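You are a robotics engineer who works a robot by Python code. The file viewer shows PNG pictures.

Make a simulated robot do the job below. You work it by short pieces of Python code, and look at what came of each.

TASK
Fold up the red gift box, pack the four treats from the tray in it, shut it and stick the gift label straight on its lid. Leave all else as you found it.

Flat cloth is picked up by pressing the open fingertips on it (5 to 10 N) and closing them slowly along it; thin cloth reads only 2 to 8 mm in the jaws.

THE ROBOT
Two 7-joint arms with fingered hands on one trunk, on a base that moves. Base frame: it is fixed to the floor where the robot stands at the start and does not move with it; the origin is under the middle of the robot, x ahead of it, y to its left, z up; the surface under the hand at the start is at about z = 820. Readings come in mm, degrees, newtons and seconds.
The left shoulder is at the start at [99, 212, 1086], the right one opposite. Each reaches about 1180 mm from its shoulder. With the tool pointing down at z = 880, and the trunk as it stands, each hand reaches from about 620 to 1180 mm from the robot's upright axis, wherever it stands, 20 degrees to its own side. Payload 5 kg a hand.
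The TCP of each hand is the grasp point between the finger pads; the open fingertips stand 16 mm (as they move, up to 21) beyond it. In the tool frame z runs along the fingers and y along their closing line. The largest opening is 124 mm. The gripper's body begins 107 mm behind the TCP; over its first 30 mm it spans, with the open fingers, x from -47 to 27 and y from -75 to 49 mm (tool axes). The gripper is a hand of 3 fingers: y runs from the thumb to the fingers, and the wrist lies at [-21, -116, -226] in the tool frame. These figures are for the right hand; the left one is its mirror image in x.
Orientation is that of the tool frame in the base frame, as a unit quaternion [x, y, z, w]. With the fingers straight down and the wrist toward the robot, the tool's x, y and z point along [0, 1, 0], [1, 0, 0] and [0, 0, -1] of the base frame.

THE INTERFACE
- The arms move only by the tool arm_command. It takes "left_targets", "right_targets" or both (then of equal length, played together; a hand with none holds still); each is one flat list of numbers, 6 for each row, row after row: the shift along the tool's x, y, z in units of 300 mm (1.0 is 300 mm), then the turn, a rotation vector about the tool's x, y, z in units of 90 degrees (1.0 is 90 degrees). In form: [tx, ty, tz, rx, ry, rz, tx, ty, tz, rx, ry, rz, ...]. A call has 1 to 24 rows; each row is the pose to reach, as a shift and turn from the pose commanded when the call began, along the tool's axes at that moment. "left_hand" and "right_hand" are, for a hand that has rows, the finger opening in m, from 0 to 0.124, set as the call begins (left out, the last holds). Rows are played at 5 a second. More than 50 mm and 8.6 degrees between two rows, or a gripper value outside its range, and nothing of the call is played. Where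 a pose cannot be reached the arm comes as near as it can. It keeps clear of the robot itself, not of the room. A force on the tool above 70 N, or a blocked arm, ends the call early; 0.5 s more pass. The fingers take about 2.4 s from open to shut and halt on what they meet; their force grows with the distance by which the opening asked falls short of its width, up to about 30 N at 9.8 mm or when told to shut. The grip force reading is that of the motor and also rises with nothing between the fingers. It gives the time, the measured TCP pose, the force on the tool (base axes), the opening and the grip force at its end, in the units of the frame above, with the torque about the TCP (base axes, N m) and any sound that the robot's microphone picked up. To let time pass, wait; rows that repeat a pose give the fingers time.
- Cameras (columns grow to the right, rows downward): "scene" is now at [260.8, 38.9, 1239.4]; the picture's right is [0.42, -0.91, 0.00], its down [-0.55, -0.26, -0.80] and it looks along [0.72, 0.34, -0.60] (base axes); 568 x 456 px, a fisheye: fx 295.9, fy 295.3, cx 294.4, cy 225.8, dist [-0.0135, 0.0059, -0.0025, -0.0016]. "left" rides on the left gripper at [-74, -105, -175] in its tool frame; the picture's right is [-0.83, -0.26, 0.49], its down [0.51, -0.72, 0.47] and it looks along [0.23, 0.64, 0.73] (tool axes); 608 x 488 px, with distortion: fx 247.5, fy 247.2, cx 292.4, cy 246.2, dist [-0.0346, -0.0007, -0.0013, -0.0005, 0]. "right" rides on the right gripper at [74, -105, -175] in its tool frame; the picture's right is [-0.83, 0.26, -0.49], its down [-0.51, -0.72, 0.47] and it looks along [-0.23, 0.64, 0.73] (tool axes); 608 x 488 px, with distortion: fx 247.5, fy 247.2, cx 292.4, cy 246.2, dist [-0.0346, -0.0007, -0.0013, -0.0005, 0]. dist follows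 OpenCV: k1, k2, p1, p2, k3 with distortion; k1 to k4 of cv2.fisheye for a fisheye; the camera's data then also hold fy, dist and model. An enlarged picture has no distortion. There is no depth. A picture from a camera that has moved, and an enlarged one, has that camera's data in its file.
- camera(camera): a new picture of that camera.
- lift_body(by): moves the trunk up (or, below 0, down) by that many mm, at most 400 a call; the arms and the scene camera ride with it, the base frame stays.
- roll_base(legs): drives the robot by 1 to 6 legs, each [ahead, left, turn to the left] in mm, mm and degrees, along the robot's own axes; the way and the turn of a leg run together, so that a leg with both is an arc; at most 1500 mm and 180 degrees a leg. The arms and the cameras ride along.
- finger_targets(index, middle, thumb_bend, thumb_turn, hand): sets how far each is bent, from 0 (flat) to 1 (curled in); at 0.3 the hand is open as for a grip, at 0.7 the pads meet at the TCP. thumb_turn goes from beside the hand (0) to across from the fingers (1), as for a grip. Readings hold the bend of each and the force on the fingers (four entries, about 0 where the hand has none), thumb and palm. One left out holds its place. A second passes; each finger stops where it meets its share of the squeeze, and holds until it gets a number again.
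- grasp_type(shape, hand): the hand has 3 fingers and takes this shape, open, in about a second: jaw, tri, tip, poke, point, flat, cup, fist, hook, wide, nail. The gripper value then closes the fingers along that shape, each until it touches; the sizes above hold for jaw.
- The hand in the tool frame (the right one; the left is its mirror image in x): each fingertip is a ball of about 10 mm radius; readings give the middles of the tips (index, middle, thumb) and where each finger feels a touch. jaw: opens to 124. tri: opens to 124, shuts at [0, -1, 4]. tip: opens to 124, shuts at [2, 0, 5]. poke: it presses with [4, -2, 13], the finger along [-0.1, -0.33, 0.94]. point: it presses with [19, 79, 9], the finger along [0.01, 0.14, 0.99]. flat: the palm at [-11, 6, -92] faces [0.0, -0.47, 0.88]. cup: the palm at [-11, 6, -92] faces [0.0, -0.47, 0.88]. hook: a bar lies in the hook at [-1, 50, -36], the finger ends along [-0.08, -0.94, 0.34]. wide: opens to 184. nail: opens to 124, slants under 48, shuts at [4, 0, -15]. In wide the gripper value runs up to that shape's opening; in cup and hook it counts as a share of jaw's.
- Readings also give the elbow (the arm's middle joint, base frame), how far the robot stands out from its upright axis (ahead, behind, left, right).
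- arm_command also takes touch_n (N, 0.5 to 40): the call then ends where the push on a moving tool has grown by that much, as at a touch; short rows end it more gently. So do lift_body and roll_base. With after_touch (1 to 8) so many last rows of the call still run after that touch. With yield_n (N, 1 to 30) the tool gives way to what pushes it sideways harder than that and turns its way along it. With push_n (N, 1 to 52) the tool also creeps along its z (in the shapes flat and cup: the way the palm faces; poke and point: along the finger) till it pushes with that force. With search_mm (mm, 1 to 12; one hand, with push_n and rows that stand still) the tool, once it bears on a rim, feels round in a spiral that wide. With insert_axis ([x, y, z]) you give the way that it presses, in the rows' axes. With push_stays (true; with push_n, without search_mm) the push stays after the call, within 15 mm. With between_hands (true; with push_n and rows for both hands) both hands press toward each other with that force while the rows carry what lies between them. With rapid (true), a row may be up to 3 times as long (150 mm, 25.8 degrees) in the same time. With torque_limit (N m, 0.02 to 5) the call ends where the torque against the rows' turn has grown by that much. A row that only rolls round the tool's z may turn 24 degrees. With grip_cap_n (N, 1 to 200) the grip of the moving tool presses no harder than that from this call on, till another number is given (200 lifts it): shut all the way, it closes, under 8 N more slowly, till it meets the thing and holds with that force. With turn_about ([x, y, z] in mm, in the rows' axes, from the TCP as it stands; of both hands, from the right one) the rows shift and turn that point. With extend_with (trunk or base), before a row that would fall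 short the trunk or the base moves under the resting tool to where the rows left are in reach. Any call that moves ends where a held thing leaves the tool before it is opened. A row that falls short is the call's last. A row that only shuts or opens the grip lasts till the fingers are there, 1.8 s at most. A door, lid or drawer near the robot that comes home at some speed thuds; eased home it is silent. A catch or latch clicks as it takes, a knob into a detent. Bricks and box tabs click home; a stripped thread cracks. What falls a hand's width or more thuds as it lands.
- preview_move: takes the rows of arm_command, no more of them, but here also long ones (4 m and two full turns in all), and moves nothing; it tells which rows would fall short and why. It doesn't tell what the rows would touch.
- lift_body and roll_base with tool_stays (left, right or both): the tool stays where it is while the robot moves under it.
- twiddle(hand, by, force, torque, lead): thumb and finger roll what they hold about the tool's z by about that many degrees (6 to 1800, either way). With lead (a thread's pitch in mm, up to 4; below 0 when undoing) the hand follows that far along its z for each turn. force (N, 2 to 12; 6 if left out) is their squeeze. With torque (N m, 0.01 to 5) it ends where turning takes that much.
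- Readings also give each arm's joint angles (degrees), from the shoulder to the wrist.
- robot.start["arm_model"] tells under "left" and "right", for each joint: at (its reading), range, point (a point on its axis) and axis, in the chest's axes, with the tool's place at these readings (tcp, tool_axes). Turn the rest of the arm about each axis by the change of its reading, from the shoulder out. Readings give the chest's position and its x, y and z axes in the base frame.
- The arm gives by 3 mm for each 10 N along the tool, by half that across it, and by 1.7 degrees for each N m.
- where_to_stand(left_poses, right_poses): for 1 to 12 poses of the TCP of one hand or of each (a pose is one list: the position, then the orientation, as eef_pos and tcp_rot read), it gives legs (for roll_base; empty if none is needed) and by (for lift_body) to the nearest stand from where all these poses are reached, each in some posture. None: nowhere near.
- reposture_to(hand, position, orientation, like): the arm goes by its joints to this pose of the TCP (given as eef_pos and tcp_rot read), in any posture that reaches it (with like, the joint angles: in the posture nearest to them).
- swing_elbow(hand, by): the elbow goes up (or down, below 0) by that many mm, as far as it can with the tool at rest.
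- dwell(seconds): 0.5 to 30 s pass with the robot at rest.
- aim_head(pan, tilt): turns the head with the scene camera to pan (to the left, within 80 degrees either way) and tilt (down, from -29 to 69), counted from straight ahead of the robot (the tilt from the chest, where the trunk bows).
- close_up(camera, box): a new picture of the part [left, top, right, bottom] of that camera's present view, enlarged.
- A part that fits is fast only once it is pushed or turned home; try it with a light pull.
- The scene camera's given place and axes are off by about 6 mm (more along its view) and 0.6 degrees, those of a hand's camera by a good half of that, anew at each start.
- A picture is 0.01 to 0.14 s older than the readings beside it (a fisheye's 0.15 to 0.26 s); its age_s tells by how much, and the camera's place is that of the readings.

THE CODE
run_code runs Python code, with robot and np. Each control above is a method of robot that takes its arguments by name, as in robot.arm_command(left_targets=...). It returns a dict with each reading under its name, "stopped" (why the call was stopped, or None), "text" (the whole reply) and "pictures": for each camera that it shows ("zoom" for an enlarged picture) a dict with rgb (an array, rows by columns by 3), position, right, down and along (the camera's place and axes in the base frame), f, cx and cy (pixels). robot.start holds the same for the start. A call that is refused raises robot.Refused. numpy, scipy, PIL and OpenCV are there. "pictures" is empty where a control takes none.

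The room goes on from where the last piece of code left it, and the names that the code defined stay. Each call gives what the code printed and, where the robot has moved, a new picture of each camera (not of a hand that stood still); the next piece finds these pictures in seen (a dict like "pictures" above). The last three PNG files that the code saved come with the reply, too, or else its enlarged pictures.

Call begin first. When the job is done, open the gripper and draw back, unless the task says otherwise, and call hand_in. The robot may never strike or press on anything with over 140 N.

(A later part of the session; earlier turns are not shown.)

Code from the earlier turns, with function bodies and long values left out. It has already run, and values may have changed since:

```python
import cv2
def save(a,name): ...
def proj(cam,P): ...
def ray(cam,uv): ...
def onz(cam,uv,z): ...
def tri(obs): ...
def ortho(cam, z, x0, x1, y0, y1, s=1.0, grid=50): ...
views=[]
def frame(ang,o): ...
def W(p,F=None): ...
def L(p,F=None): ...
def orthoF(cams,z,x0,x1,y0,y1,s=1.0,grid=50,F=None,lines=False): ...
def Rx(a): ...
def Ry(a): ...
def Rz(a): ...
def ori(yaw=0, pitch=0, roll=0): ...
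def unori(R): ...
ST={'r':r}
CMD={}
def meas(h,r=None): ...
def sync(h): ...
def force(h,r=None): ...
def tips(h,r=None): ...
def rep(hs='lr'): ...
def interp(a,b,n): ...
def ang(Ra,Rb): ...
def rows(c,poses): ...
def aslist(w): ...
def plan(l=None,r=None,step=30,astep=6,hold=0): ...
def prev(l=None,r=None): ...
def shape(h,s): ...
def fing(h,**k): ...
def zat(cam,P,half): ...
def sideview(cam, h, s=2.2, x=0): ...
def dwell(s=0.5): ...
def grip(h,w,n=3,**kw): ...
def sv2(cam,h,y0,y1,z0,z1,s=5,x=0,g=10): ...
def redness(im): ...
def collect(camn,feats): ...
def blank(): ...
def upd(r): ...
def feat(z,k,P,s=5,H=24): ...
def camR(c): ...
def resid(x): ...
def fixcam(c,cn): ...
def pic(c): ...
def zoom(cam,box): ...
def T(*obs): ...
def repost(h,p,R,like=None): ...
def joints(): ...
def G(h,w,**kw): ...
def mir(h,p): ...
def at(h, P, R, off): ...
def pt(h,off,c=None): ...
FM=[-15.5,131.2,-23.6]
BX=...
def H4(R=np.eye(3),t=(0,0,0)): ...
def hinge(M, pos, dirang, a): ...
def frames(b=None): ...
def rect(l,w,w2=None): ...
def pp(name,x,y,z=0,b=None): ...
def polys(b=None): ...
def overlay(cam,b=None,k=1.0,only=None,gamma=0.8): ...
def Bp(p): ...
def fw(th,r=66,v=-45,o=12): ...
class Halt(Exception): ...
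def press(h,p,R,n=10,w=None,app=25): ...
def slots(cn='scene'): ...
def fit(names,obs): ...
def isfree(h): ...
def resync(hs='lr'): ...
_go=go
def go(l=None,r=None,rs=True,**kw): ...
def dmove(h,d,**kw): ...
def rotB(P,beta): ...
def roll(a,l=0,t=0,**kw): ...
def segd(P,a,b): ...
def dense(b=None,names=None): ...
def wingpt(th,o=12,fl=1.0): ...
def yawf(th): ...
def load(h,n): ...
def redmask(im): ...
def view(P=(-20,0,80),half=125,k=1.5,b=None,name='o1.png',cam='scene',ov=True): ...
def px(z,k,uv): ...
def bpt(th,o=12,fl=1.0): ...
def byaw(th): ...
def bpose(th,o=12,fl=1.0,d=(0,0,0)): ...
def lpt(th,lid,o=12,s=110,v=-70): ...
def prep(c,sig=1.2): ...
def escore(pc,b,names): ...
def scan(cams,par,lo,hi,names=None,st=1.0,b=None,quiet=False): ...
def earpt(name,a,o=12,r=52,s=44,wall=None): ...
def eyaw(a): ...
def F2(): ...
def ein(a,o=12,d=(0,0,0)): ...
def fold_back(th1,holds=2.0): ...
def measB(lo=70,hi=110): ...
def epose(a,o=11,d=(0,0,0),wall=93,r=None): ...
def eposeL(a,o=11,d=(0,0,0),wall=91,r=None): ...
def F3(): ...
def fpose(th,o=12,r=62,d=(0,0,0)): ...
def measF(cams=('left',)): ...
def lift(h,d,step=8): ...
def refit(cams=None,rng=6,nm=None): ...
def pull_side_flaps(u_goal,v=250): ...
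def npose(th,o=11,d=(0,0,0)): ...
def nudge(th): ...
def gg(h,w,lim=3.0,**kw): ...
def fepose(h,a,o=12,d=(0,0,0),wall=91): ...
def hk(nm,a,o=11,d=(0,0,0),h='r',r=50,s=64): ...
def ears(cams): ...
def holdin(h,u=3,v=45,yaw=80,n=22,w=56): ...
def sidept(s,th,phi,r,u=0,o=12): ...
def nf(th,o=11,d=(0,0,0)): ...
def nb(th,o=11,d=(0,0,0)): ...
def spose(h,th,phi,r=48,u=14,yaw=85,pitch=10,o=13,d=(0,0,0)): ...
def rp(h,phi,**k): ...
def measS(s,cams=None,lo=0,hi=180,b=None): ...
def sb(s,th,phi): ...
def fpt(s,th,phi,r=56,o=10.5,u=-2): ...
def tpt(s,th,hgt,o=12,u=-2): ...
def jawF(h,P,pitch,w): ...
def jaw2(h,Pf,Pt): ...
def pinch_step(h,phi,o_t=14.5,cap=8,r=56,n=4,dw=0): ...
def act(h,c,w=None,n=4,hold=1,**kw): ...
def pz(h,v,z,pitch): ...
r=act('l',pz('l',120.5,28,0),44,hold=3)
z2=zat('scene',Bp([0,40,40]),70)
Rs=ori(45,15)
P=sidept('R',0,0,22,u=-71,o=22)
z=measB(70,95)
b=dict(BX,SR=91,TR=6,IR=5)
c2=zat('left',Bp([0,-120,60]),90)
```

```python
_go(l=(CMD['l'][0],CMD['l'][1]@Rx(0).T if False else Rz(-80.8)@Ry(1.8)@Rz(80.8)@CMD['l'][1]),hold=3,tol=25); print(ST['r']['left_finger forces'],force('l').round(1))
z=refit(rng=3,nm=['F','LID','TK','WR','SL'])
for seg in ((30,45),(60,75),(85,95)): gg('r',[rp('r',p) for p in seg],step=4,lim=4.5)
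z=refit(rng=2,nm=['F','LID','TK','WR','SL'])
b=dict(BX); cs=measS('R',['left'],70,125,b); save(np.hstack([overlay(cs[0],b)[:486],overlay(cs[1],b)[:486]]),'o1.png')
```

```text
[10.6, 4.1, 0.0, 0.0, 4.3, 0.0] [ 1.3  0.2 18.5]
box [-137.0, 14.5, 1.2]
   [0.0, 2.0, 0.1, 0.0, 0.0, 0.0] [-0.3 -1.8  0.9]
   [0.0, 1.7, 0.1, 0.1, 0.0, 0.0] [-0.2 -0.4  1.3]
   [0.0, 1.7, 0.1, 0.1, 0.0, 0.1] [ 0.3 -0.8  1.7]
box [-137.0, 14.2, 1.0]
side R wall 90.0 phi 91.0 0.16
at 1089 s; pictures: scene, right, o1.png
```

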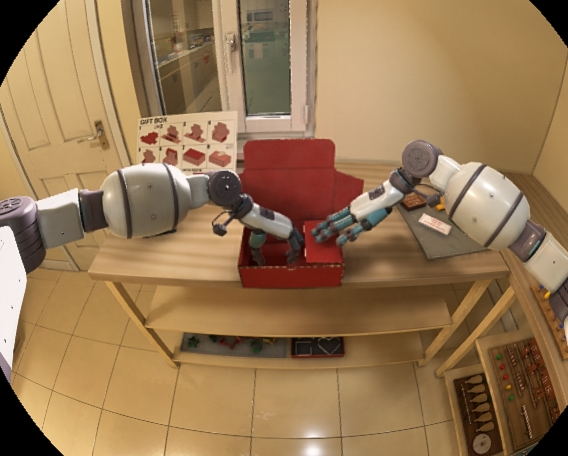

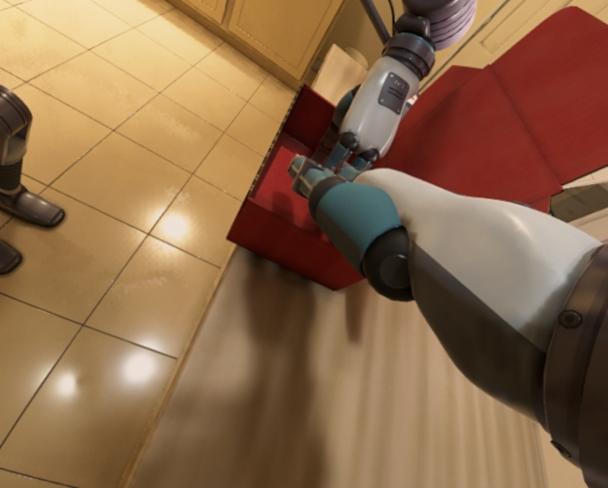

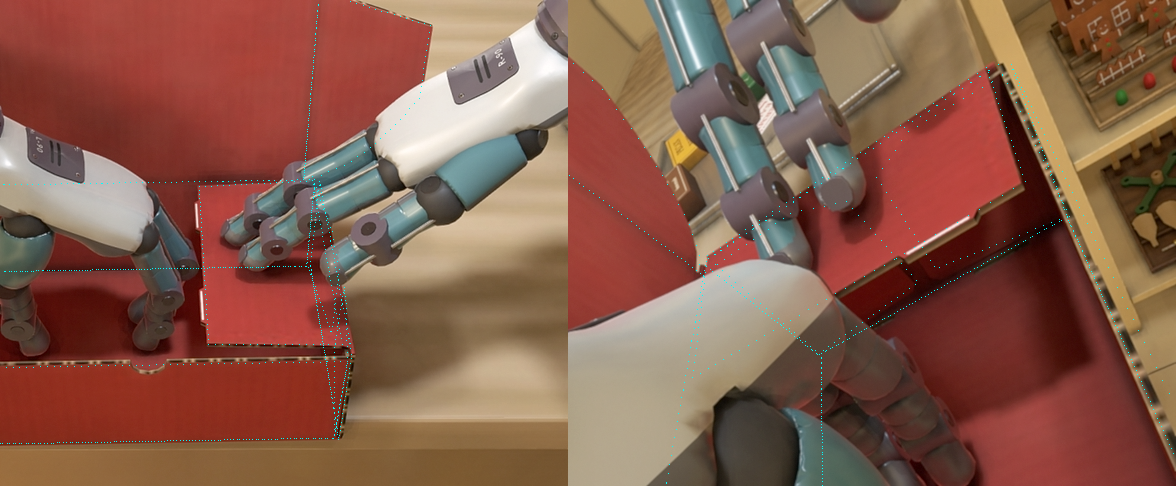

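```python
gg('r',[spose('r',90,108,r=56,pitch=-10,o=10),spose('r',90,122,r=57,pitch=-15,o=10)],step=4,lim=4.5); dwell(2)
go(r=[spose('r',90,100,r=55,pitch=-8),spose('r',85,75,r=52,pitch=0),spose('r',75,60,r=50,pitch=5,o=25)],step=6,rs=False)
go(r=(CMD['r'][0]+[0,-40,40],None),step=15); dwell(1)
cs=measS('R',['left'],50,125); th,ph=BX['SR'],BX['TR']+BX['IR']
go(r=(Bp([-10,-220,170]),ori(90+BX['yaw'],20))); shape('r','jaw'); dwell(0.7)
go(r=jawF('r',fpt('R',th,ph,o=30),30,100),rh=100); dwell(0.5); go(r=jawF('r',fpt('R',th,ph,o=15),30,100),step=6)
gg('r',[jawF('r',fpt('R',78,88),30,100),jawF('r',fpt('R',90,95),30,100)],step=4,lim=5)
for o_t in (34,24,16): pinch_step('r',98,o_t=o_t,r=58,cap=12)
for phi in (106,114,122,130,138,146,152): pinch_step('r',phi,r=np.interp(phi,[106,152],[58,66]),o_t=14.5,cap=12)
b=dict(BX); cs=measS('R',['left'],125,170,b); save(np.hstack([overlay(cs[0],b)[:486],overlay(cs[1],b,only=['none'],gamma=0.6)[:486]]),'o1.png')
```

```text
[0.1, 1.3, 0.0, 0.0, 0.1, 0.0] [0.2 0.2 1.6]
side R wall 66.0 phi 83.0 0.164
  resync r [ 3.4  0.9 -1.9] 0.3
   [0.2, 0.5, 0.1, 0.0, 0.0, 0.0] [-0.2 -0.6 -0.6]
98 w 85 85.6 pitch 20 [0.1, 0.6, 0.1, 0.0, 0.1, 0.0] [ 0.6 -0.4  1.2]
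98 w 76 77.1 pitch 22 [0.0, 0.5, 0.1, 0.0, 0.0, 0.0] [ 0.3 -0.2  0.3]
98 w 68 68.2 pitch 24 [0.0, 0.6, 0.0, 0.0, 0.0, 0.0] [ 0.7 -1.5  0.4]
106 w 64 57.5 pitch 20 [0.2, 0.5, 0.1, 0.0, 1.1, 0.1] [ 0.4 -1.6  1.2]
114 w 62 63.0 pitch 16 [0.4, 0.3, 0.0, 0.0, 0.0, 0.1] [0.2 1.2 0.4]
122 w 60 60.4 pitch 11 [0.0, 1.0, 0.0, 0.1, 0.0, 0.1] [-0.   0.3  0.6]
130 w 56 56.3 pitch 6 [0.0, 1.7, 0.0, 0.1, 0.1, 0.0] [-0.9 -0.1  0.8]
138 w 52 47.5 pitch 1 [0.7, 1.3, 0.1, 0.0, 0.3, 0.0] [0.3 0.9 2.5]
146 w 47 46.3 pitch -4 [0.4, 1.7, 0.0, 0.1, 0.0, 0.1] [ 0.1  1.9 -0.1]
152 w 42 38.3 pitch -8 [1.5, 0.4, 0.0, 0.1, 1.8, 0.1] [-0.4 -0.5  1.3]
side R wall 88.0 phi 125.0 0.118
at 1123 s; pictures: scene, right, o1.png
```

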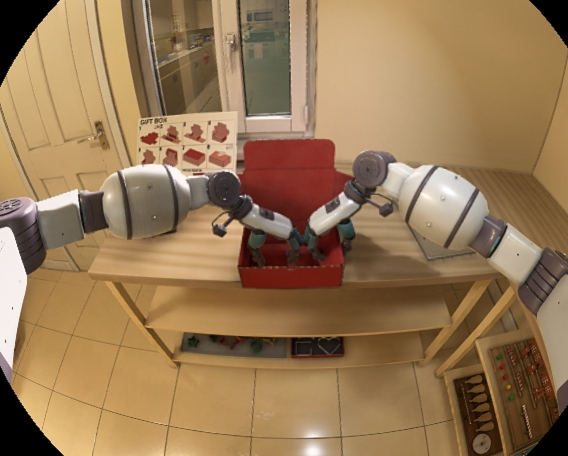

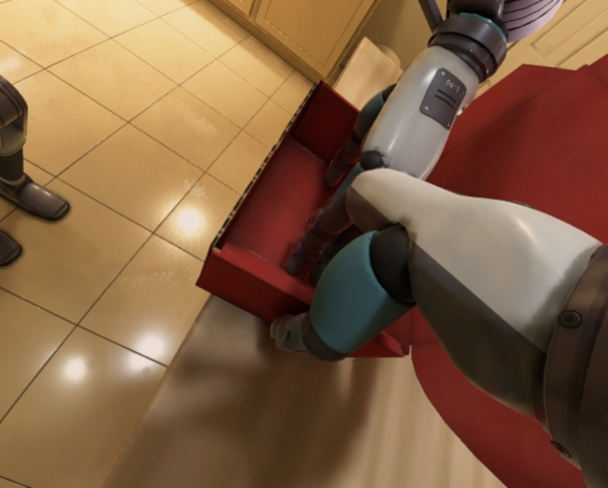

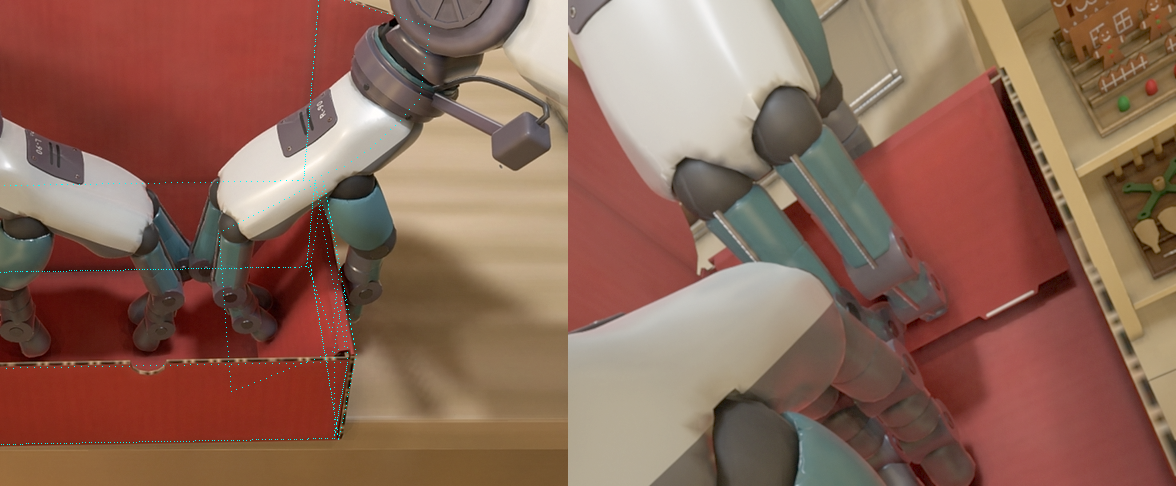

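```python
act('r',pz('r',108,29,-8),32,grip_cap_n=15)
act('r',pz('r',110,28,-6),26,grip_cap_n=15)
act('r',pz('r',112,28,-2),20,grip_cap_n=15)
act('r',pz('r',114,28,3),14,grip_cap_n=18,hold=3)
act('r',pz('r',116.5,28,7),10,grip_cap_n=22,hold=3)
act('r',pz('r',118.5,28,11),6,grip_cap_n=26,hold=3)
act('r',pz('r',120.5,28,11),2,grip_cap_n=26,hold=3)
c2=zat('left',Bp([-35,-100,10]),35); save(overlay(c2,only=['none'],gamma=0.6),'o1.png')
```

```text
w 32 31.1 [1.1, 0.1, 0.0, 0.1, 3.3, 0.0] F [ 0.1 -2.9  2.7] tips v,z [[-87.0, 21.3], [-85.5, 21.7], [-136.9, 29.9]]
w 26 27.0 [3.1, 1.4, 0.0, 0.0, 7.8, 0.1] F [-0.7 -3.6  4.4] tips v,z [[-89.8, 23.8], [-88.9, 24.5], [-134.9, 30.3]]
w 20 27.8 [6.7, 3.1, 0.0, 0.0, 13.5, 0.1] F [-0.6 -3.   3.4] tips v,z [[-91.8, 23.8], [-91.3, 24.2], [-135.3, 26.1]]
w 14 25.3 [6.9, 3.3, 0.0, 0.0, 16.4, 0.0] F [-0.8 -5.3  5.8] tips v,z [[-96.2, 25.4], [-95.2, 25.9], [-135.7, 26.4]]
w 10 23.7 [7.6, 3.4, 0.1, 0.0, 17.1, 0.0] F [-0.3 -4.3  1.2] tips v,z [[-100.8, 27.4], [-100.5, 29.4], [-135.2, 26.2]]
w 6 14.3 [10.0, 5.3, 0.0, 0.1, 22.2, 0.0] F [-0.2 -6.3  1.1] tips v,z [[-109.6, 27.7], [-110.0, 29.7], [-133.1, 25.8]]
w 2 14.4 [11.2, 6.2, 0.0, 0.1, 20.9, 0.1] F [ 0.1 -3.6  2.8] tips v,z [[-110.0, 27.9], [-108.7, 29.9], [-133.6, 25.7]]
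at 1134 s; pictures: scene, right, o1.png
```

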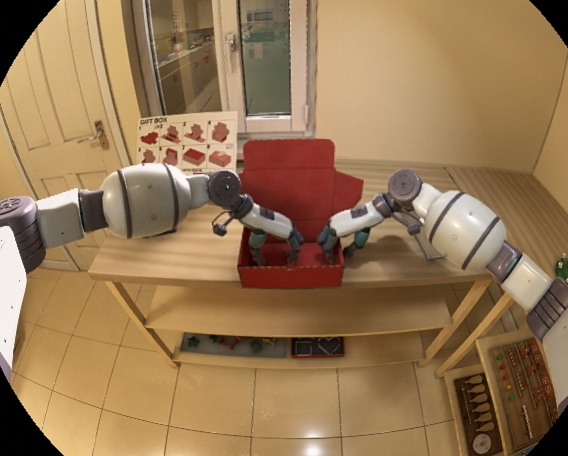

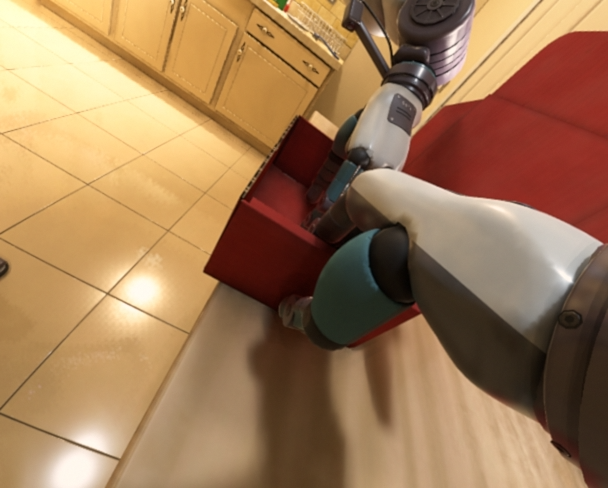

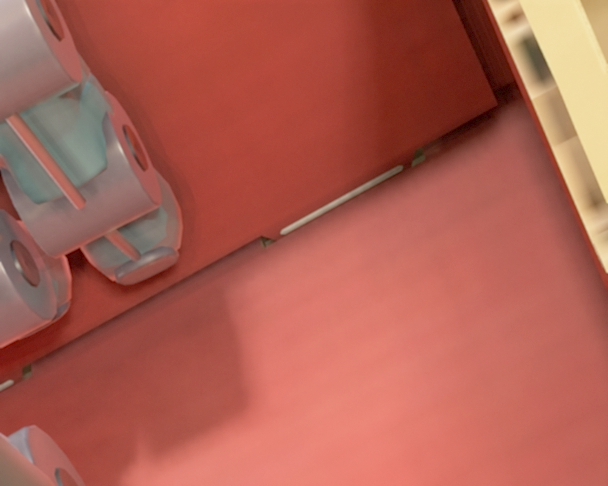

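```python
r1=act('r',pz('r',121,27.5,4),None,hold=2)
r2=act('r',pz('r',121,27,-3),None,hold=2)
if 'click' not in r1['text']+r2['text']: r2=act('r',pz('r',121,26,-7),None,hold=2)
r=act('r',pz('r',121,28,0),22,hold=3,grip_cap_n=200)
c2=zat('left',Bp([-35,-100,10]),35); save(overlay(c2,only=['none'],gamma=0.6),'o1.png')
```

```text
w None 12.6 [10.8, 6.1, 0.0, 0.0, 20.1, 0.0] F [-0.3 -2.9  3.9] tips v,z [[-109.9, 26.9], [-110.1, 27.8], [-133.9, 26.9]]
  >> heard: click, click
w None 12.5 [11.4, 5.8, 0.0, 0.0, 19.1, 0.0] F [-1.  -2.2  3.6] tips v,z [[-110.3, 26.2], [-109.2, 26.5], [-134.0, 28.1]]
  >> heard: click, click
w 22 22.6 [0.1, 0.1, 0.0, 0.1, 0.0, 0.0] F [-0.6 -0.5  0. ] tips v,z [[-102.8, 22.4], [-103.2, 22.5], [-143.6, 23.9]]
at 1140 s; pictures: scene, right, o1.png
```

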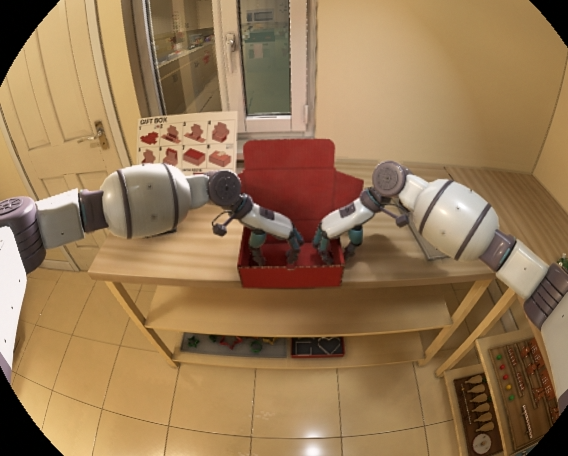

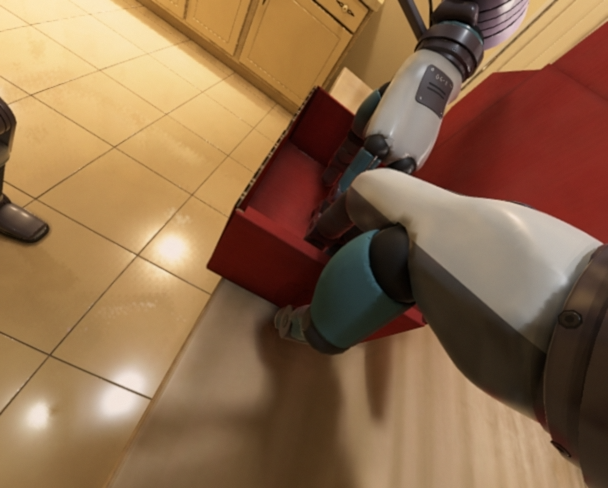

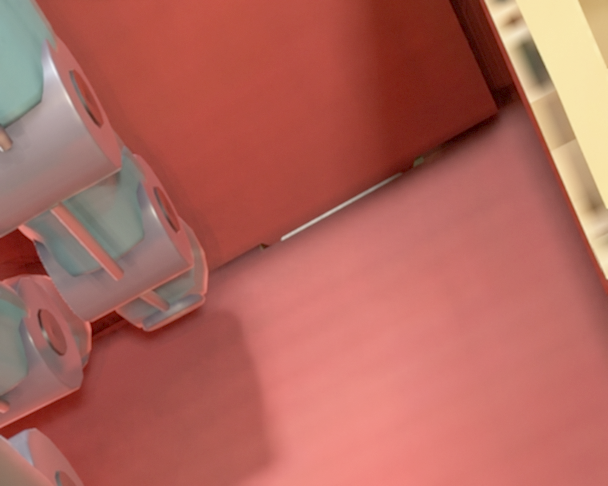

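```python
act('r',pz('r',121,28,0),44,hold=3); sync('r'); lift('r',[0,0,105],12); go(r=([-190,-220,160],ori(55,5)))
lift('l',[0,0,15],5); lift('l',[0,0,105],12); go(l=([-190,240,160],ori(-55,5)))
shape('l','flat'); shape('r','flat'); dwell(0.5)
BX.update(SR=88,TR=90,IR=92,SL=88,IL=92)
z=refit(rng=3,nm=['F','LID','TK','WR','WL','SL','SR']); 
def pushpose(u,d=(0,0,0)): return at('l',np.array([u,BX['v']+95,16])+d,ori(-45,5),FM),at('r',np.array([u,BX['v']-95,16])+np.array(d)*[1,-1,1],ori(45,5),FM)
a=pushpose(-250,(0,15,90)); go(l=a[0],r=a[1]); a=pushpose(-242); go(l=a[0],r=a[1],step=15)
a=pushpose(-162); go(l=a[0],r=a[1],step=5,touch_n=4); print(F2())
a=pushpose(-175,(0,10,10)); go(l=a[0],r=a[1],step=6,rs=False); a=pushpose(-200,(0,100,130)); go(l=a[0],r=a[1]); dwell(0.5)
BX.update(u=-70,yaw=0); z=refit(rng=8,nm=['F','LID','TK','WR','WL','SL','SR']); save(overlay(z,k=1.6),'o1.png')
```

```text
w 44 43.7 [0.0, 0.0, 0.0, 0.0, 0.0, 0.0] F [0.1 0.2 0.5] tips v,z [[-90.7, 22.5], [-90.2, 22.8], [-156.4, 25.0]]
box [-137.2, 15.0, 1.3]
  resync r [0.2 1.  2.9] 0.2
([-0.0, 0.5, 0.0], [0.1, 0.1, 0.0, 0.1, 0.0, 0.0], [-0.3, -1.0, 0.2], [0.0, 0.2, 0.1, 0.1, 0.0, 0.0])
  resync l [-1.4  2.8 -0.9] 0.3
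box [-69.8, 14.5, 0.1]
at 1169 s; pictures: scene, right, left, o1.png
```

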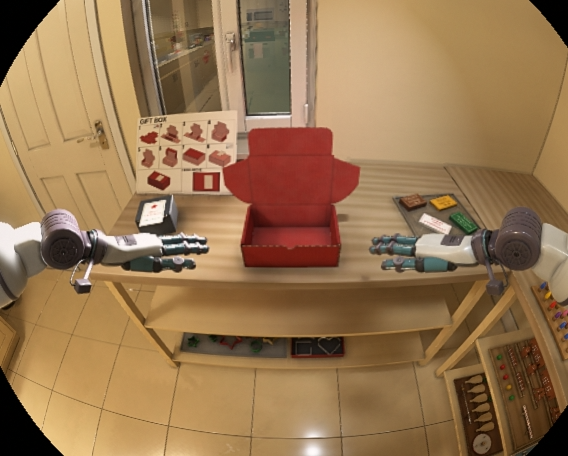

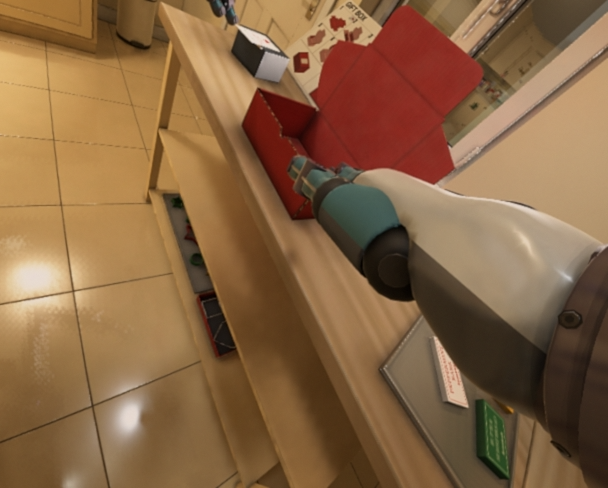

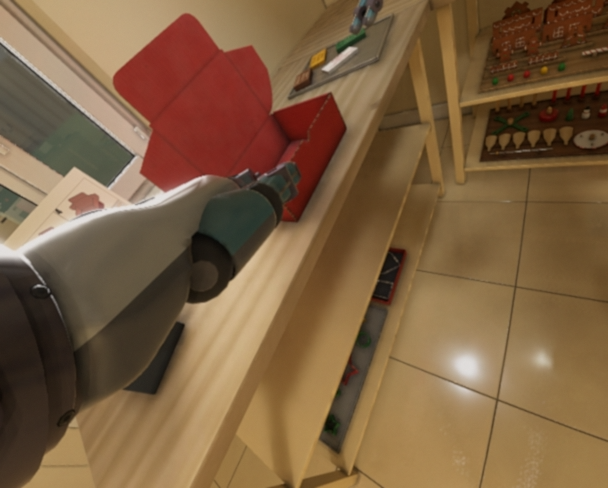

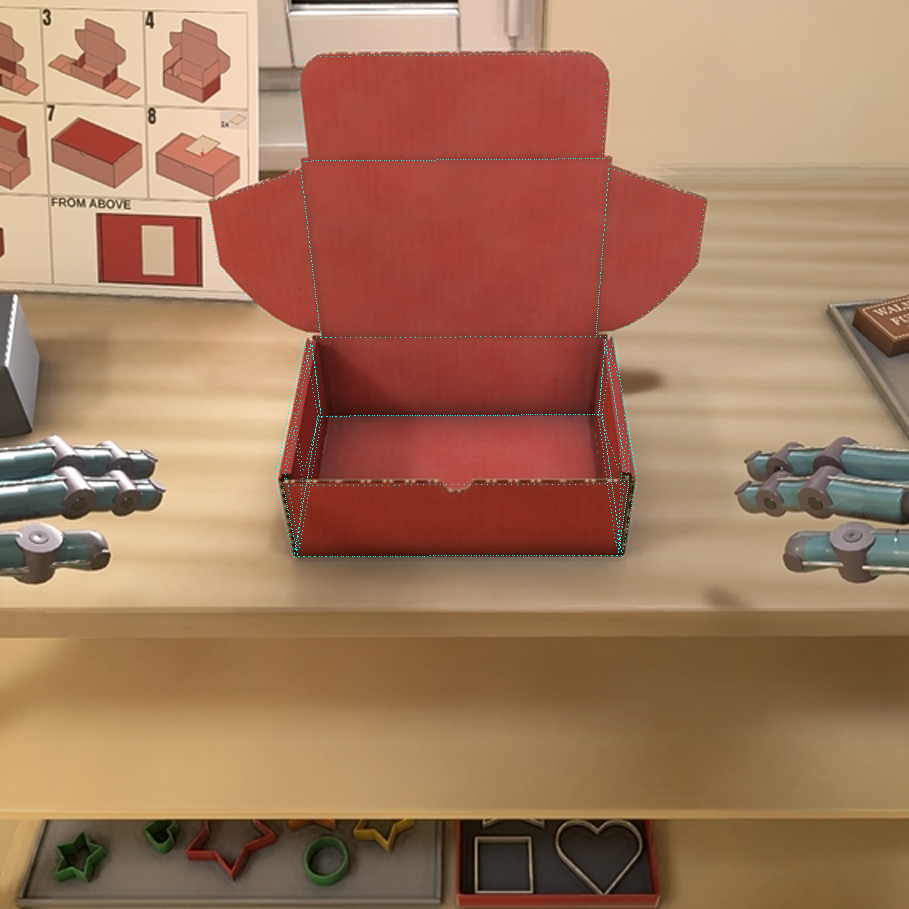

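```python
shape('r','jaw'); shape('l','jaw')
go(r=([-200,-330,190],ori(30,0)),l=([-230,270,170],ori(-40,5)))
roll(70,-60); upd(robot.aim_head(pan=-20,tilt=42))
go(r=([-110,-560,150],ori(10,0))); dwell(0.7)
TC=[20,-460,15]
V1=zat('right',TC,130); go(r=([-200,-330,190],ori(30,0))); dwell(0.7); V2=zat('scene',TC,55)
save(orthoF(V1,20,-120,180,-620,-320,2.6),'o1.png'); save(orthoF(V2,20,-120,180,-620,-320,2.6),'o2.png')
```

```text
base [-801.4  -60.9    0. ] 17.1
at 1182 s; pictures: scene, right, left, o1.png, o2.png
```

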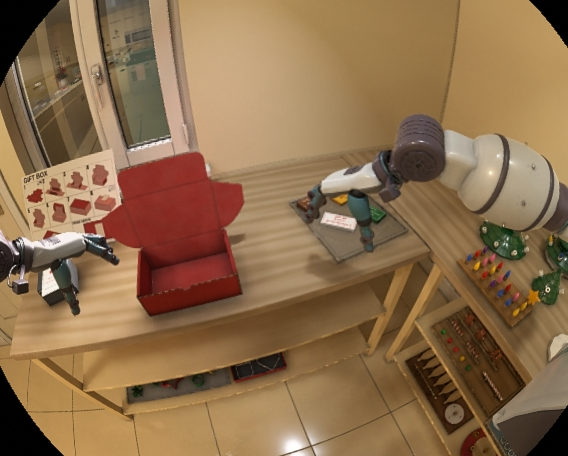

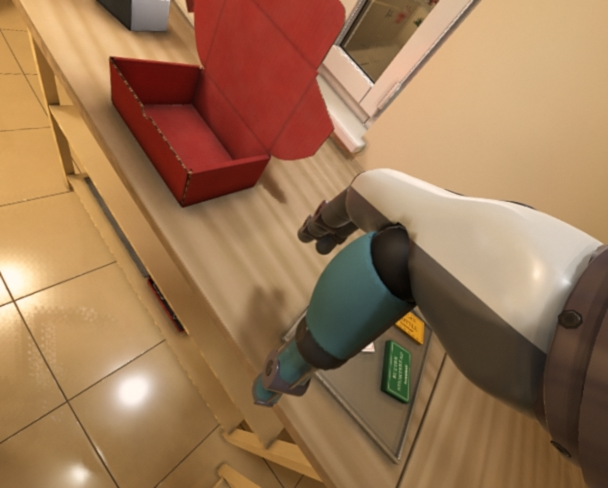

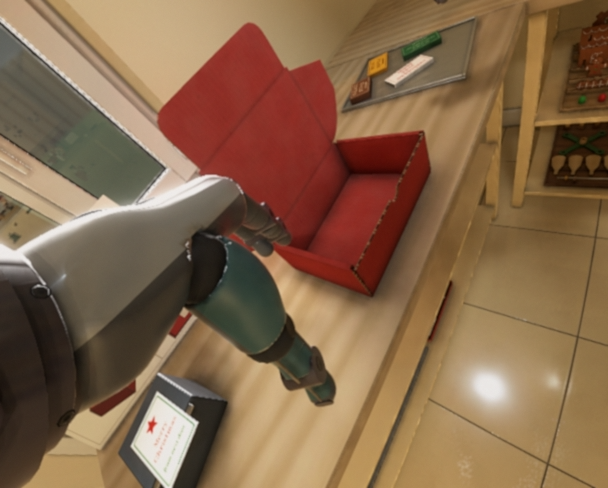

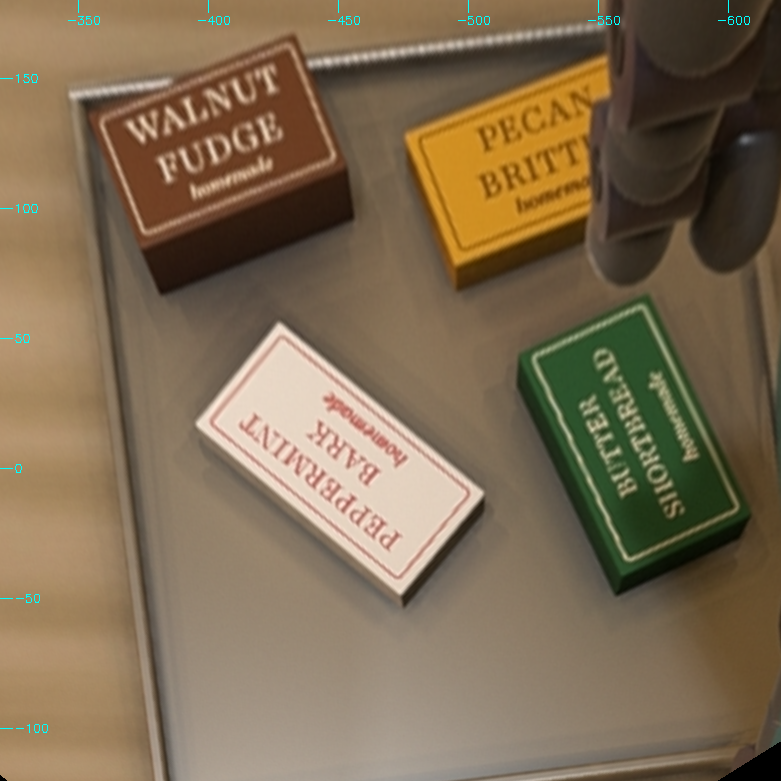

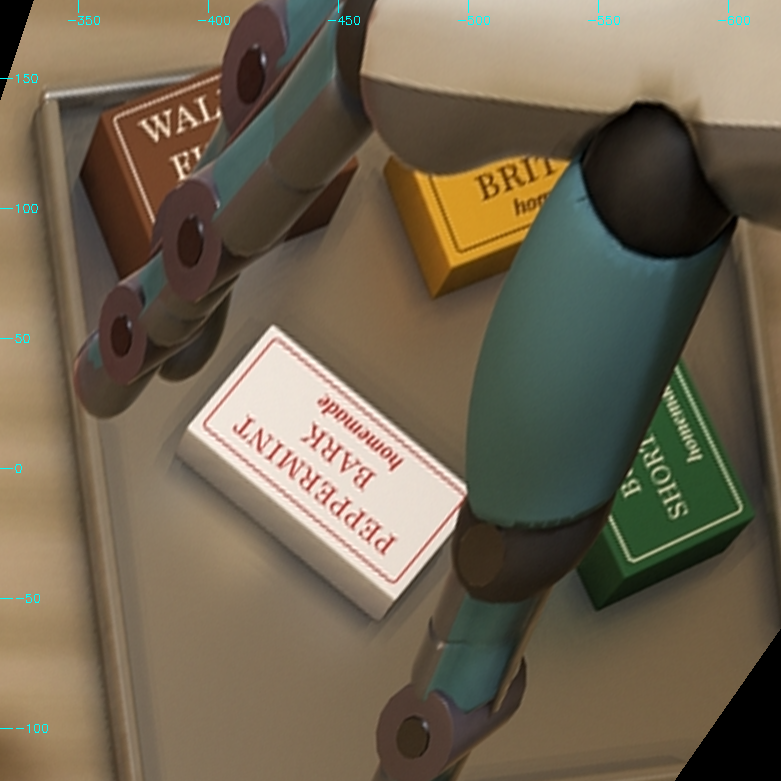

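```python
joints()
go(r=([-230,-130,330],ori(30,0))); dwell(0.7); V2=zat('scene',TC,55); joints()
s1=pic('scene'); upd(robot.aim_head(pan=-65,tilt=35)); dwell(0.5); s2=pic('scene'); upd(robot.aim_head(pan=-12,tilt=42)); dwell(0.3)
save(orthoF(V2,20,-120,180,-620,-320,2.6),'o2.png')
save(cv2.resize(s2['rgb'],None,fx=1.6,fy=1.6),'o1.png'); save(orthoF(s2,0,-1000,400,-1400,-300,0.6,100),'o3.png')
```

```text
left [119.6, 75.5, -102.8, 121.1, 80.0, -40.2, 9.4] elbow [-581.  598.  448.]
right [77.2, 73.0, -51.4, 128.6, 68.8, -63.4, 24.0] elbow [-591. -726.  360.]
left [119.6, 75.5, -102.8, 121.1, 80.0, -40.2, 9.4] elbow [-581.  598.  448.]
right [97.6, 45.2, -53.1, 132.5, 67.7, -92.2, 47.6] elbow [-388. -596.  359.]
Traceback (most recent call last):
  File "code102", line 4, in <module>
    s1=pic('scene'); upd(robot.aim_head(pan=-65,tilt=35)); dwell(0.5); s2=pic('scene'); upd(robot.aim_head(pan=-12,tilt=42)); dwell(0.3)
                                                                                                                              ~~~~~^^^^^
  File "code9", line 2, in dwell
    def dwell(s=0.5): return upd(robot.dwell(seconds=s))
                                 ~~~~~~~~~~~^^^^^^^^^^^
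Refused: 0.3 is not a number from 0.5 to 30
at 1192 s; pictures: scene, right, 1812_zoom.png
```

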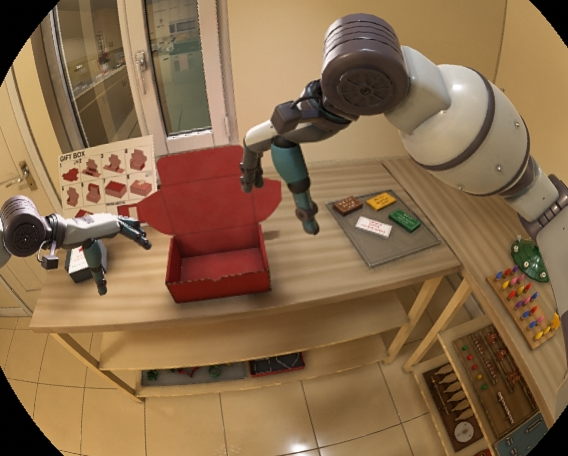

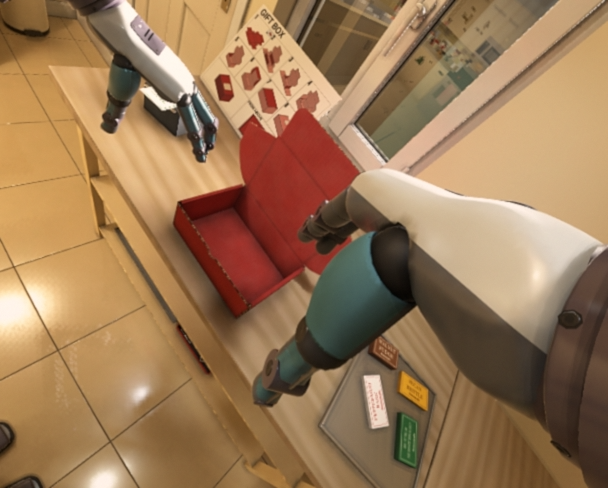

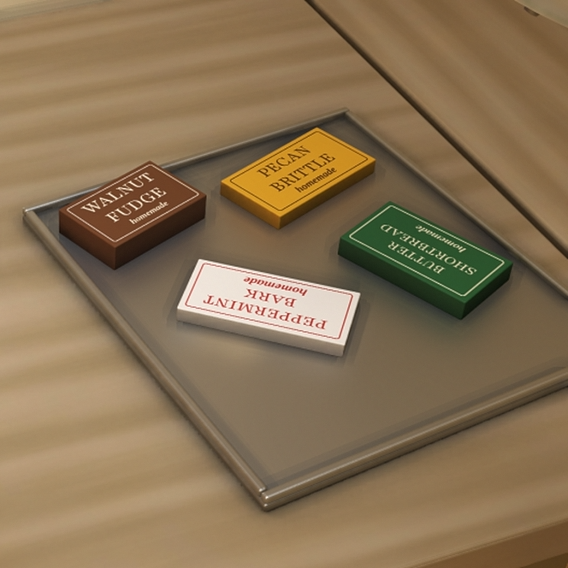

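```python
save(orthoF(V2,20,-120,180,-620,-320,2.6),'o2.png')
save(cv2.resize(s2['rgb'],None,fx=1.6,fy=1.6),'o1.png')
a=views[1]; print('tree base',L(onz(fixcam(a,'scene'),(262,93),820)).round())
va,vb=fixcam(views[0],'scene'),fixcam(views[1],'scene')
print('dome',L(onz(vb,(322,100),820)).round())
save(orthoF(s2,0,-1000,400,-1400,-300,0.6,100),'o3.png')
```

```text
tree base [ -464. -1168.     0.]
dome [ -716. -1080.     0.]
at 1192 s; pictures: o2.png, o1.png, o3.png
```

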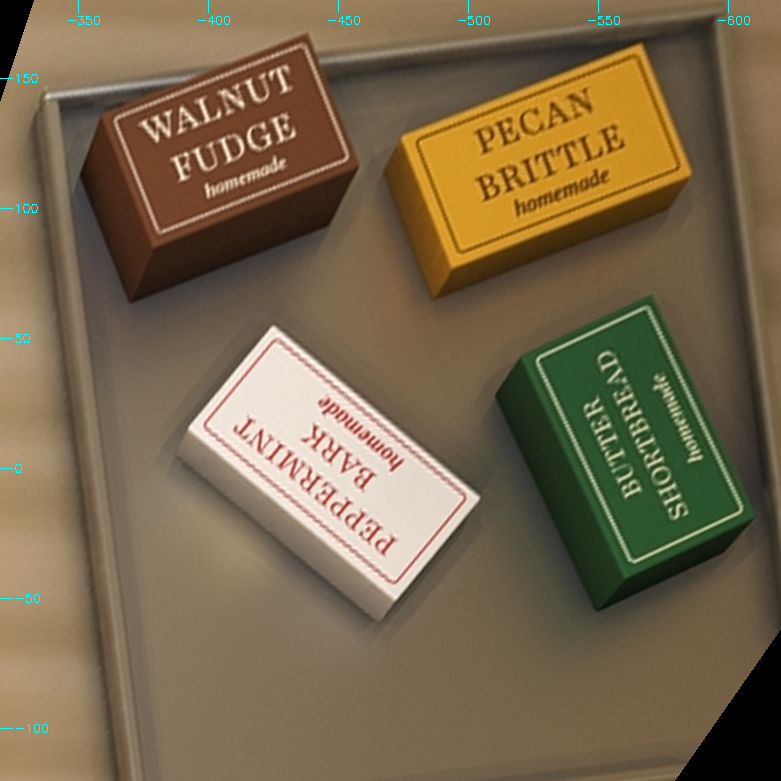

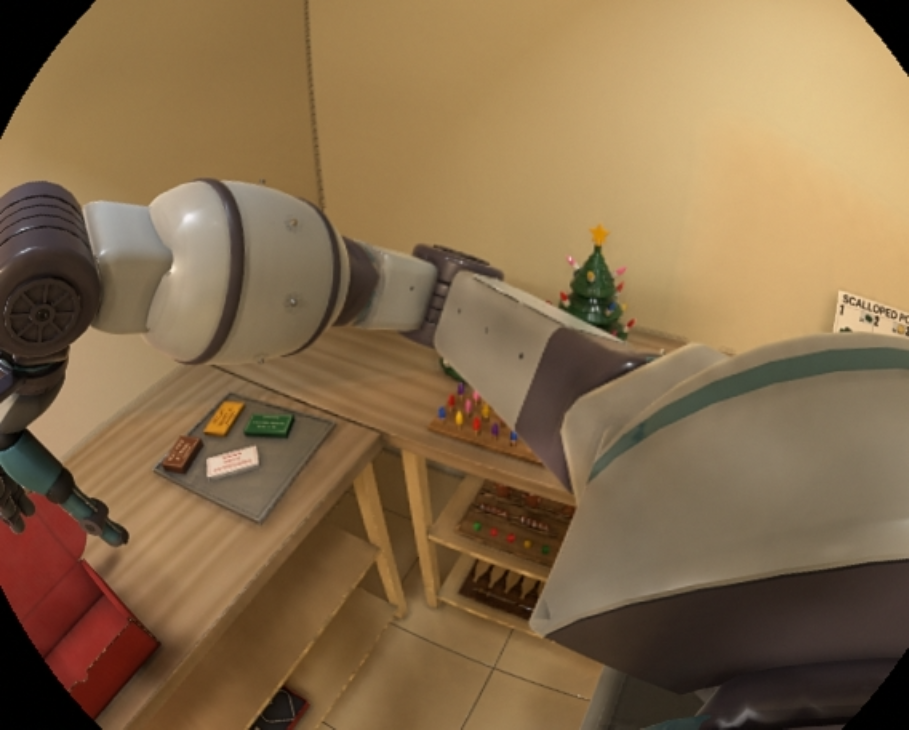

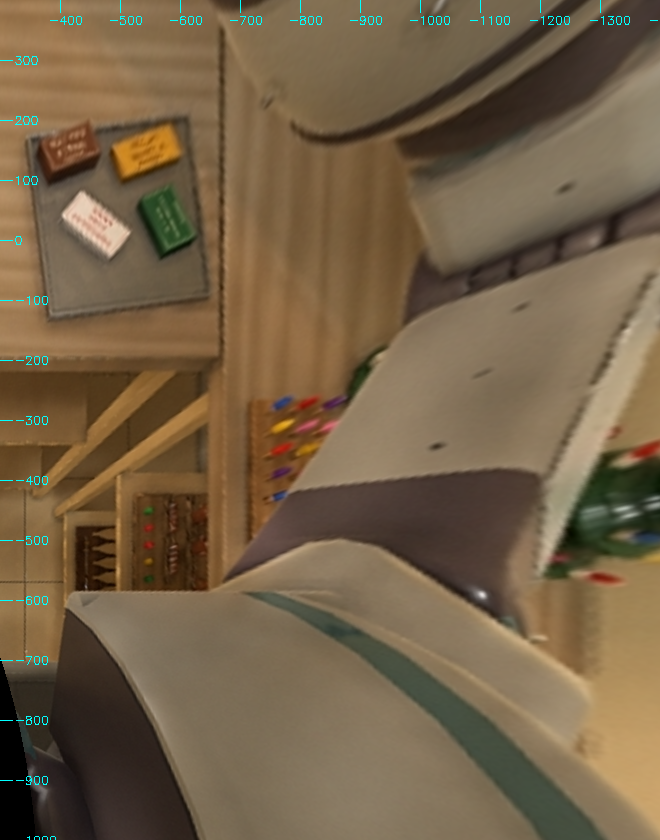

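```python
def o2p(c,q,z=20,x1=180,y1=-320,s=2.6): return proj(c,W([x1-q[1]/s,y1-q[0]/s,z]))
TRc={'walnut':([(90,117),(296,35),(346,164),(141,248)],[(103,112),(308,33),(358,164),(152,248)]),
'pecan':([(405,134),None,None,(457,268)],[(404,135),(643,43),(692,175),(453,267)]),
'mint':([(279,321),(485,493),(402,597),(195,424)],[(273,325),(481,496),(396,599),(188,428)]),
'short':([(649,295),(750,515),(617,574),(518,355)],[(653,295),(755,514),(624,574),(522,354)])}
TR={}
for n,(A,Bq) in TRc.items():
    zs=[T((V1,o2p(V1,a)),(V2,o2p(V2,b)))[0][2] for a,b in zip(A,Bq) if a]; zt=np.mean(zs)
    C=np.array([L(onz(V2,o2p(V2,b),820+zt)) for b in Bq]); e1=(C[1]-C[0]+C[2]-C[3])/2; e2=(C[3]-C[0]+C[2]-C[1])/2
    TR[n]=dict(c=C.mean(0),l=np.linalg.norm(e1),w=np.linalg.norm(e2),a=np.degrees(np.arctan2(e1[1],e1[0])),zt=zt)
    print(n,np.round(zs,1),C.mean(0).round(1),'len',round(TR[n]['l'],1),'wid',round(TR[n]['w'],1),'long axis',round(TR[n]['a'],1))
# heights from the visible vertical edges
for n,top,bot in (('walnut',(152,248),(132,301)),('pecan',(453,267),(437,298)),('mint',(396,599),(380,621)),('short',(624,574),(598,610))):
    Pt=L(onz(V2,o2p(V2,top),820+TR[n]['zt'])); zz=np.linspace(-8,15,47); d=[np.linalg.norm(L(onz(V2,o2p(V2,bot),820+q))[:2]-Pt[:2]) for q in zz]; print(n,'bottom z',zz[np.argmin(d)])
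```

```text
walnut [25.4 25.6 25.9 24.6] [ 119.9 -405.7   25.4] len 84.3 wid 54.3 long axis -68.4
pecan [19.6 17.9] [ 122.1 -531.8   18.8] len 98.7 wid 54.3 long axis -68.9
mint [17.2 17.8 17.1 16.9] [   5.3 -450.4   17.2] len 104.1 wid 51.6 long axis -129.4
short [22.7 23.5 24.  22.3] [   9.9 -563.1   23.1] len 92.6 wid 55.1 long axis -155.1
walnut bottom z 8.0
pecan bottom z 8.5
mint bottom z 8.0
short bottom z 9.0
at 1192 s; pictures: none, as the robot has not moved
```

```python
def gpose(n,yaw,z,off=8):
    R=ori(yaw,0.5); c=TR[n]['c']; return (np.array([c[0],c[1],z])+off*R[:,0]*[1,1,0],R)
print(prev(r=[gpose('mint',-39.4,150),gpose('mint',-39.4,25),gpose('mint',-39.4,160),([-60,-280,170],ori(40,0)),(Bp([4,43,160]),ori(90,0)),(Bp([4,43,25]),ori(90,0))]))
go(r=[([-120,-400,200],ori(0,0)),gpose('mint',-39.4,110)],rh=76); go(r=gpose('mint',-39.4,55),step=12); dwell(0.7); rep('r'); joints()
c1=zat('right',TR['mint']['c'],70); z=zat('scene',TR['mint']['c'],35)
def drawT(c,n,k=1):
    t=TR[n]; a=np.radians(t['a']); e1=np.array([np.cos(a),np.sin(a),0])*t['l']/2; e2=np.array([-np.sin(a),np.cos(a),0])*t['w']/2
    im=c['rgb'].copy()
    for sx in (-1,1):
        for sy in (-1,1):
            q=proj(c,W(t['c']+sx*e1+sy*e2)); cv2.circle(im,(int(q[0]),int(q[1])),3,(0,255,255),1)
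    return im
save(np.hstack([drawT(c1,'mint'),drawT(z,'mint')[:486]]),'o1.png')
```

```text
every row is in reach
right fingertips at the last pose, as now bent (base frame): [[755.0, 171.0, 841.0], [777.0, 178.0, 840.0], [806.0, 36.0, 843.0]]
r t 1200.4 p [  10.3 -442.5   54.2] ypr [-39.1   0.3  -0.1] F [ 0.7 -0.2 -0.4] w 75.5 ff [0.0, 0.0, 0.1, 0.1, 0.1, 0.0] tips [[51.0, -466.2, 50.2], [38.3, -485.6, 49.5], [-26.6, -412.1, 49.8]]
left [119.5, 75.4, -102.9, 121.1, 79.9, -40.1, 9.4] elbow [-582.  602.  449.]
right [77.7, 50.3, -57.3, 95.3, 31.2, -85.3, 76.6] elbow [-464. -627.  260.]
at 1200 s; pictures: scene, right, o1.png
```

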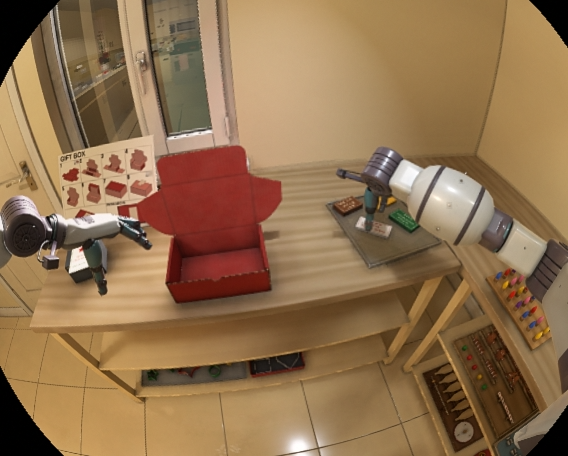

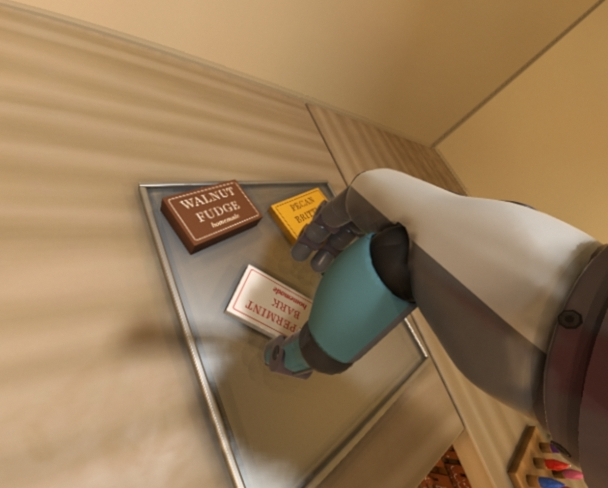

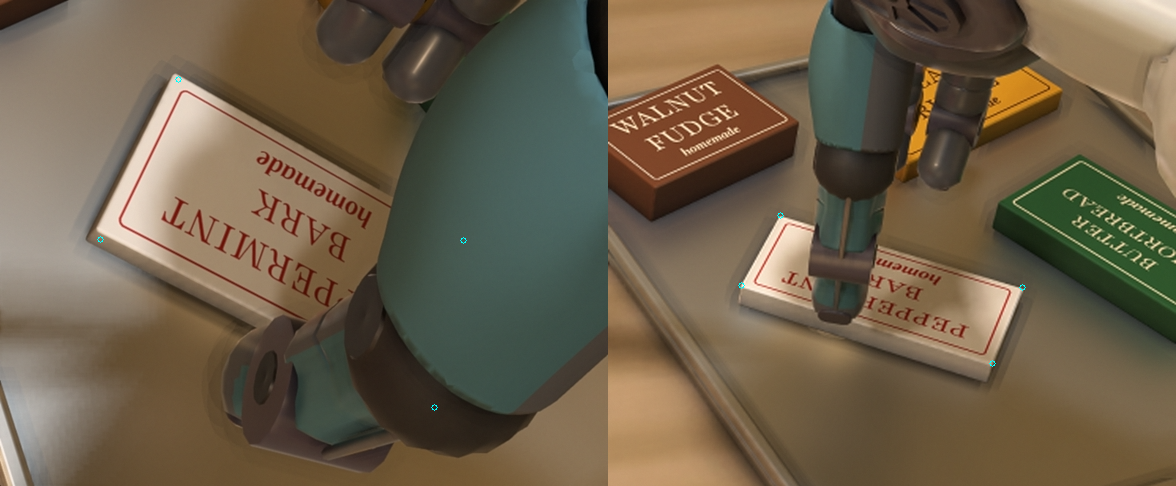

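```python
print(TR); print(BX)
rep()
```

```text
{'walnut': {'c': array([ 119.92618847, -405.68187765,   25.375     ]), 'l': np.float64(84.2568354123961), 'w': np.float64(54.26223012877067), 'a': np.float64(-68.35958796135003), 'zt': np.float64(25.375)}, 'pecan': {'c': array([ 122.10380204, -531.77191982,   18.75      ]), 'l': np.float64(98.73113099210244), 'w': np.float64(54.278408885504085), 'a': np.float64(-68.9391692848945), 'zt': np.float64(18.75)}, 'mint': {'c': array([   5.2818457, -450.3801529,   17.25     ]), 'l': np.float64(104.06165532199695), 'w': np.float64(51.61964835490236), 'a': np.float64(-129.4238984864108), 'zt': np.float64(17.25)}, 'short': {'c': array([   9.86733754, -563.09197062,   23.125     ]), 'l': np.float64(92.6042866230244), 'w': np.float64(55.052779183857055), 'a': np.float64(-155.07943321993065), 'zt': np.float64(23.125)}}
{'u': -69.75, 'v': 14.5, 'yaw': 0.06666666666666377, 'z': 1.1, 'F': 86.25, 'B': 87.75, 'FL': 86.25, 'FR': 82.75, 'BL': 85.5, 'BR': 83.0, 'SL': 88, 'SR': 88, 'TL': 90, 'TR': 90, 'IL': 92, 'IR': 92, 'LID': -1.25, 'WL': 0, 'WR': 0, 'TK': 0, 'tu': 0, 'tv': 0}
l t 1200.4 p [-158.9  208.3  170.9] ypr [-39.8   5.2   0.2] F [-0.6  0.1  0.5] w 119.6 ff [0.1, 0.0, 0.0, 0.0, 0.0, 0.0] tips [[-110.4, 155.6, 173.7], [-93.0, 173.2, 172.2], [-213.2, 253.9, 162.6]]
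r t 1200.4 p [  10.3 -442.5   54.2] ypr [-39.1   0.3  -0.1] F [ 0.7 -0.2 -0.4] w 75.5 ff [0.0, 0.0, 0.1, 0.1, 0.1, 0.0] tips [[51.0, -466.2, 50.2], [38.3, -485.6, 49.5], [-26.6, -412.1, 49.8]]
at 1200 s; pictures: none, as the robot has not moved
```

```python
c=pic('right'); save(drawT(c,'mint'),'o1.png')
s=pic('scene'); save(s['rgb'],'o2.png')
z=zat('scene',(260,390,140),70); save(z['rgb'],'o3.png')
```

```text
at 1200 s; pictures: o1.png, o2.png, o3.png
```

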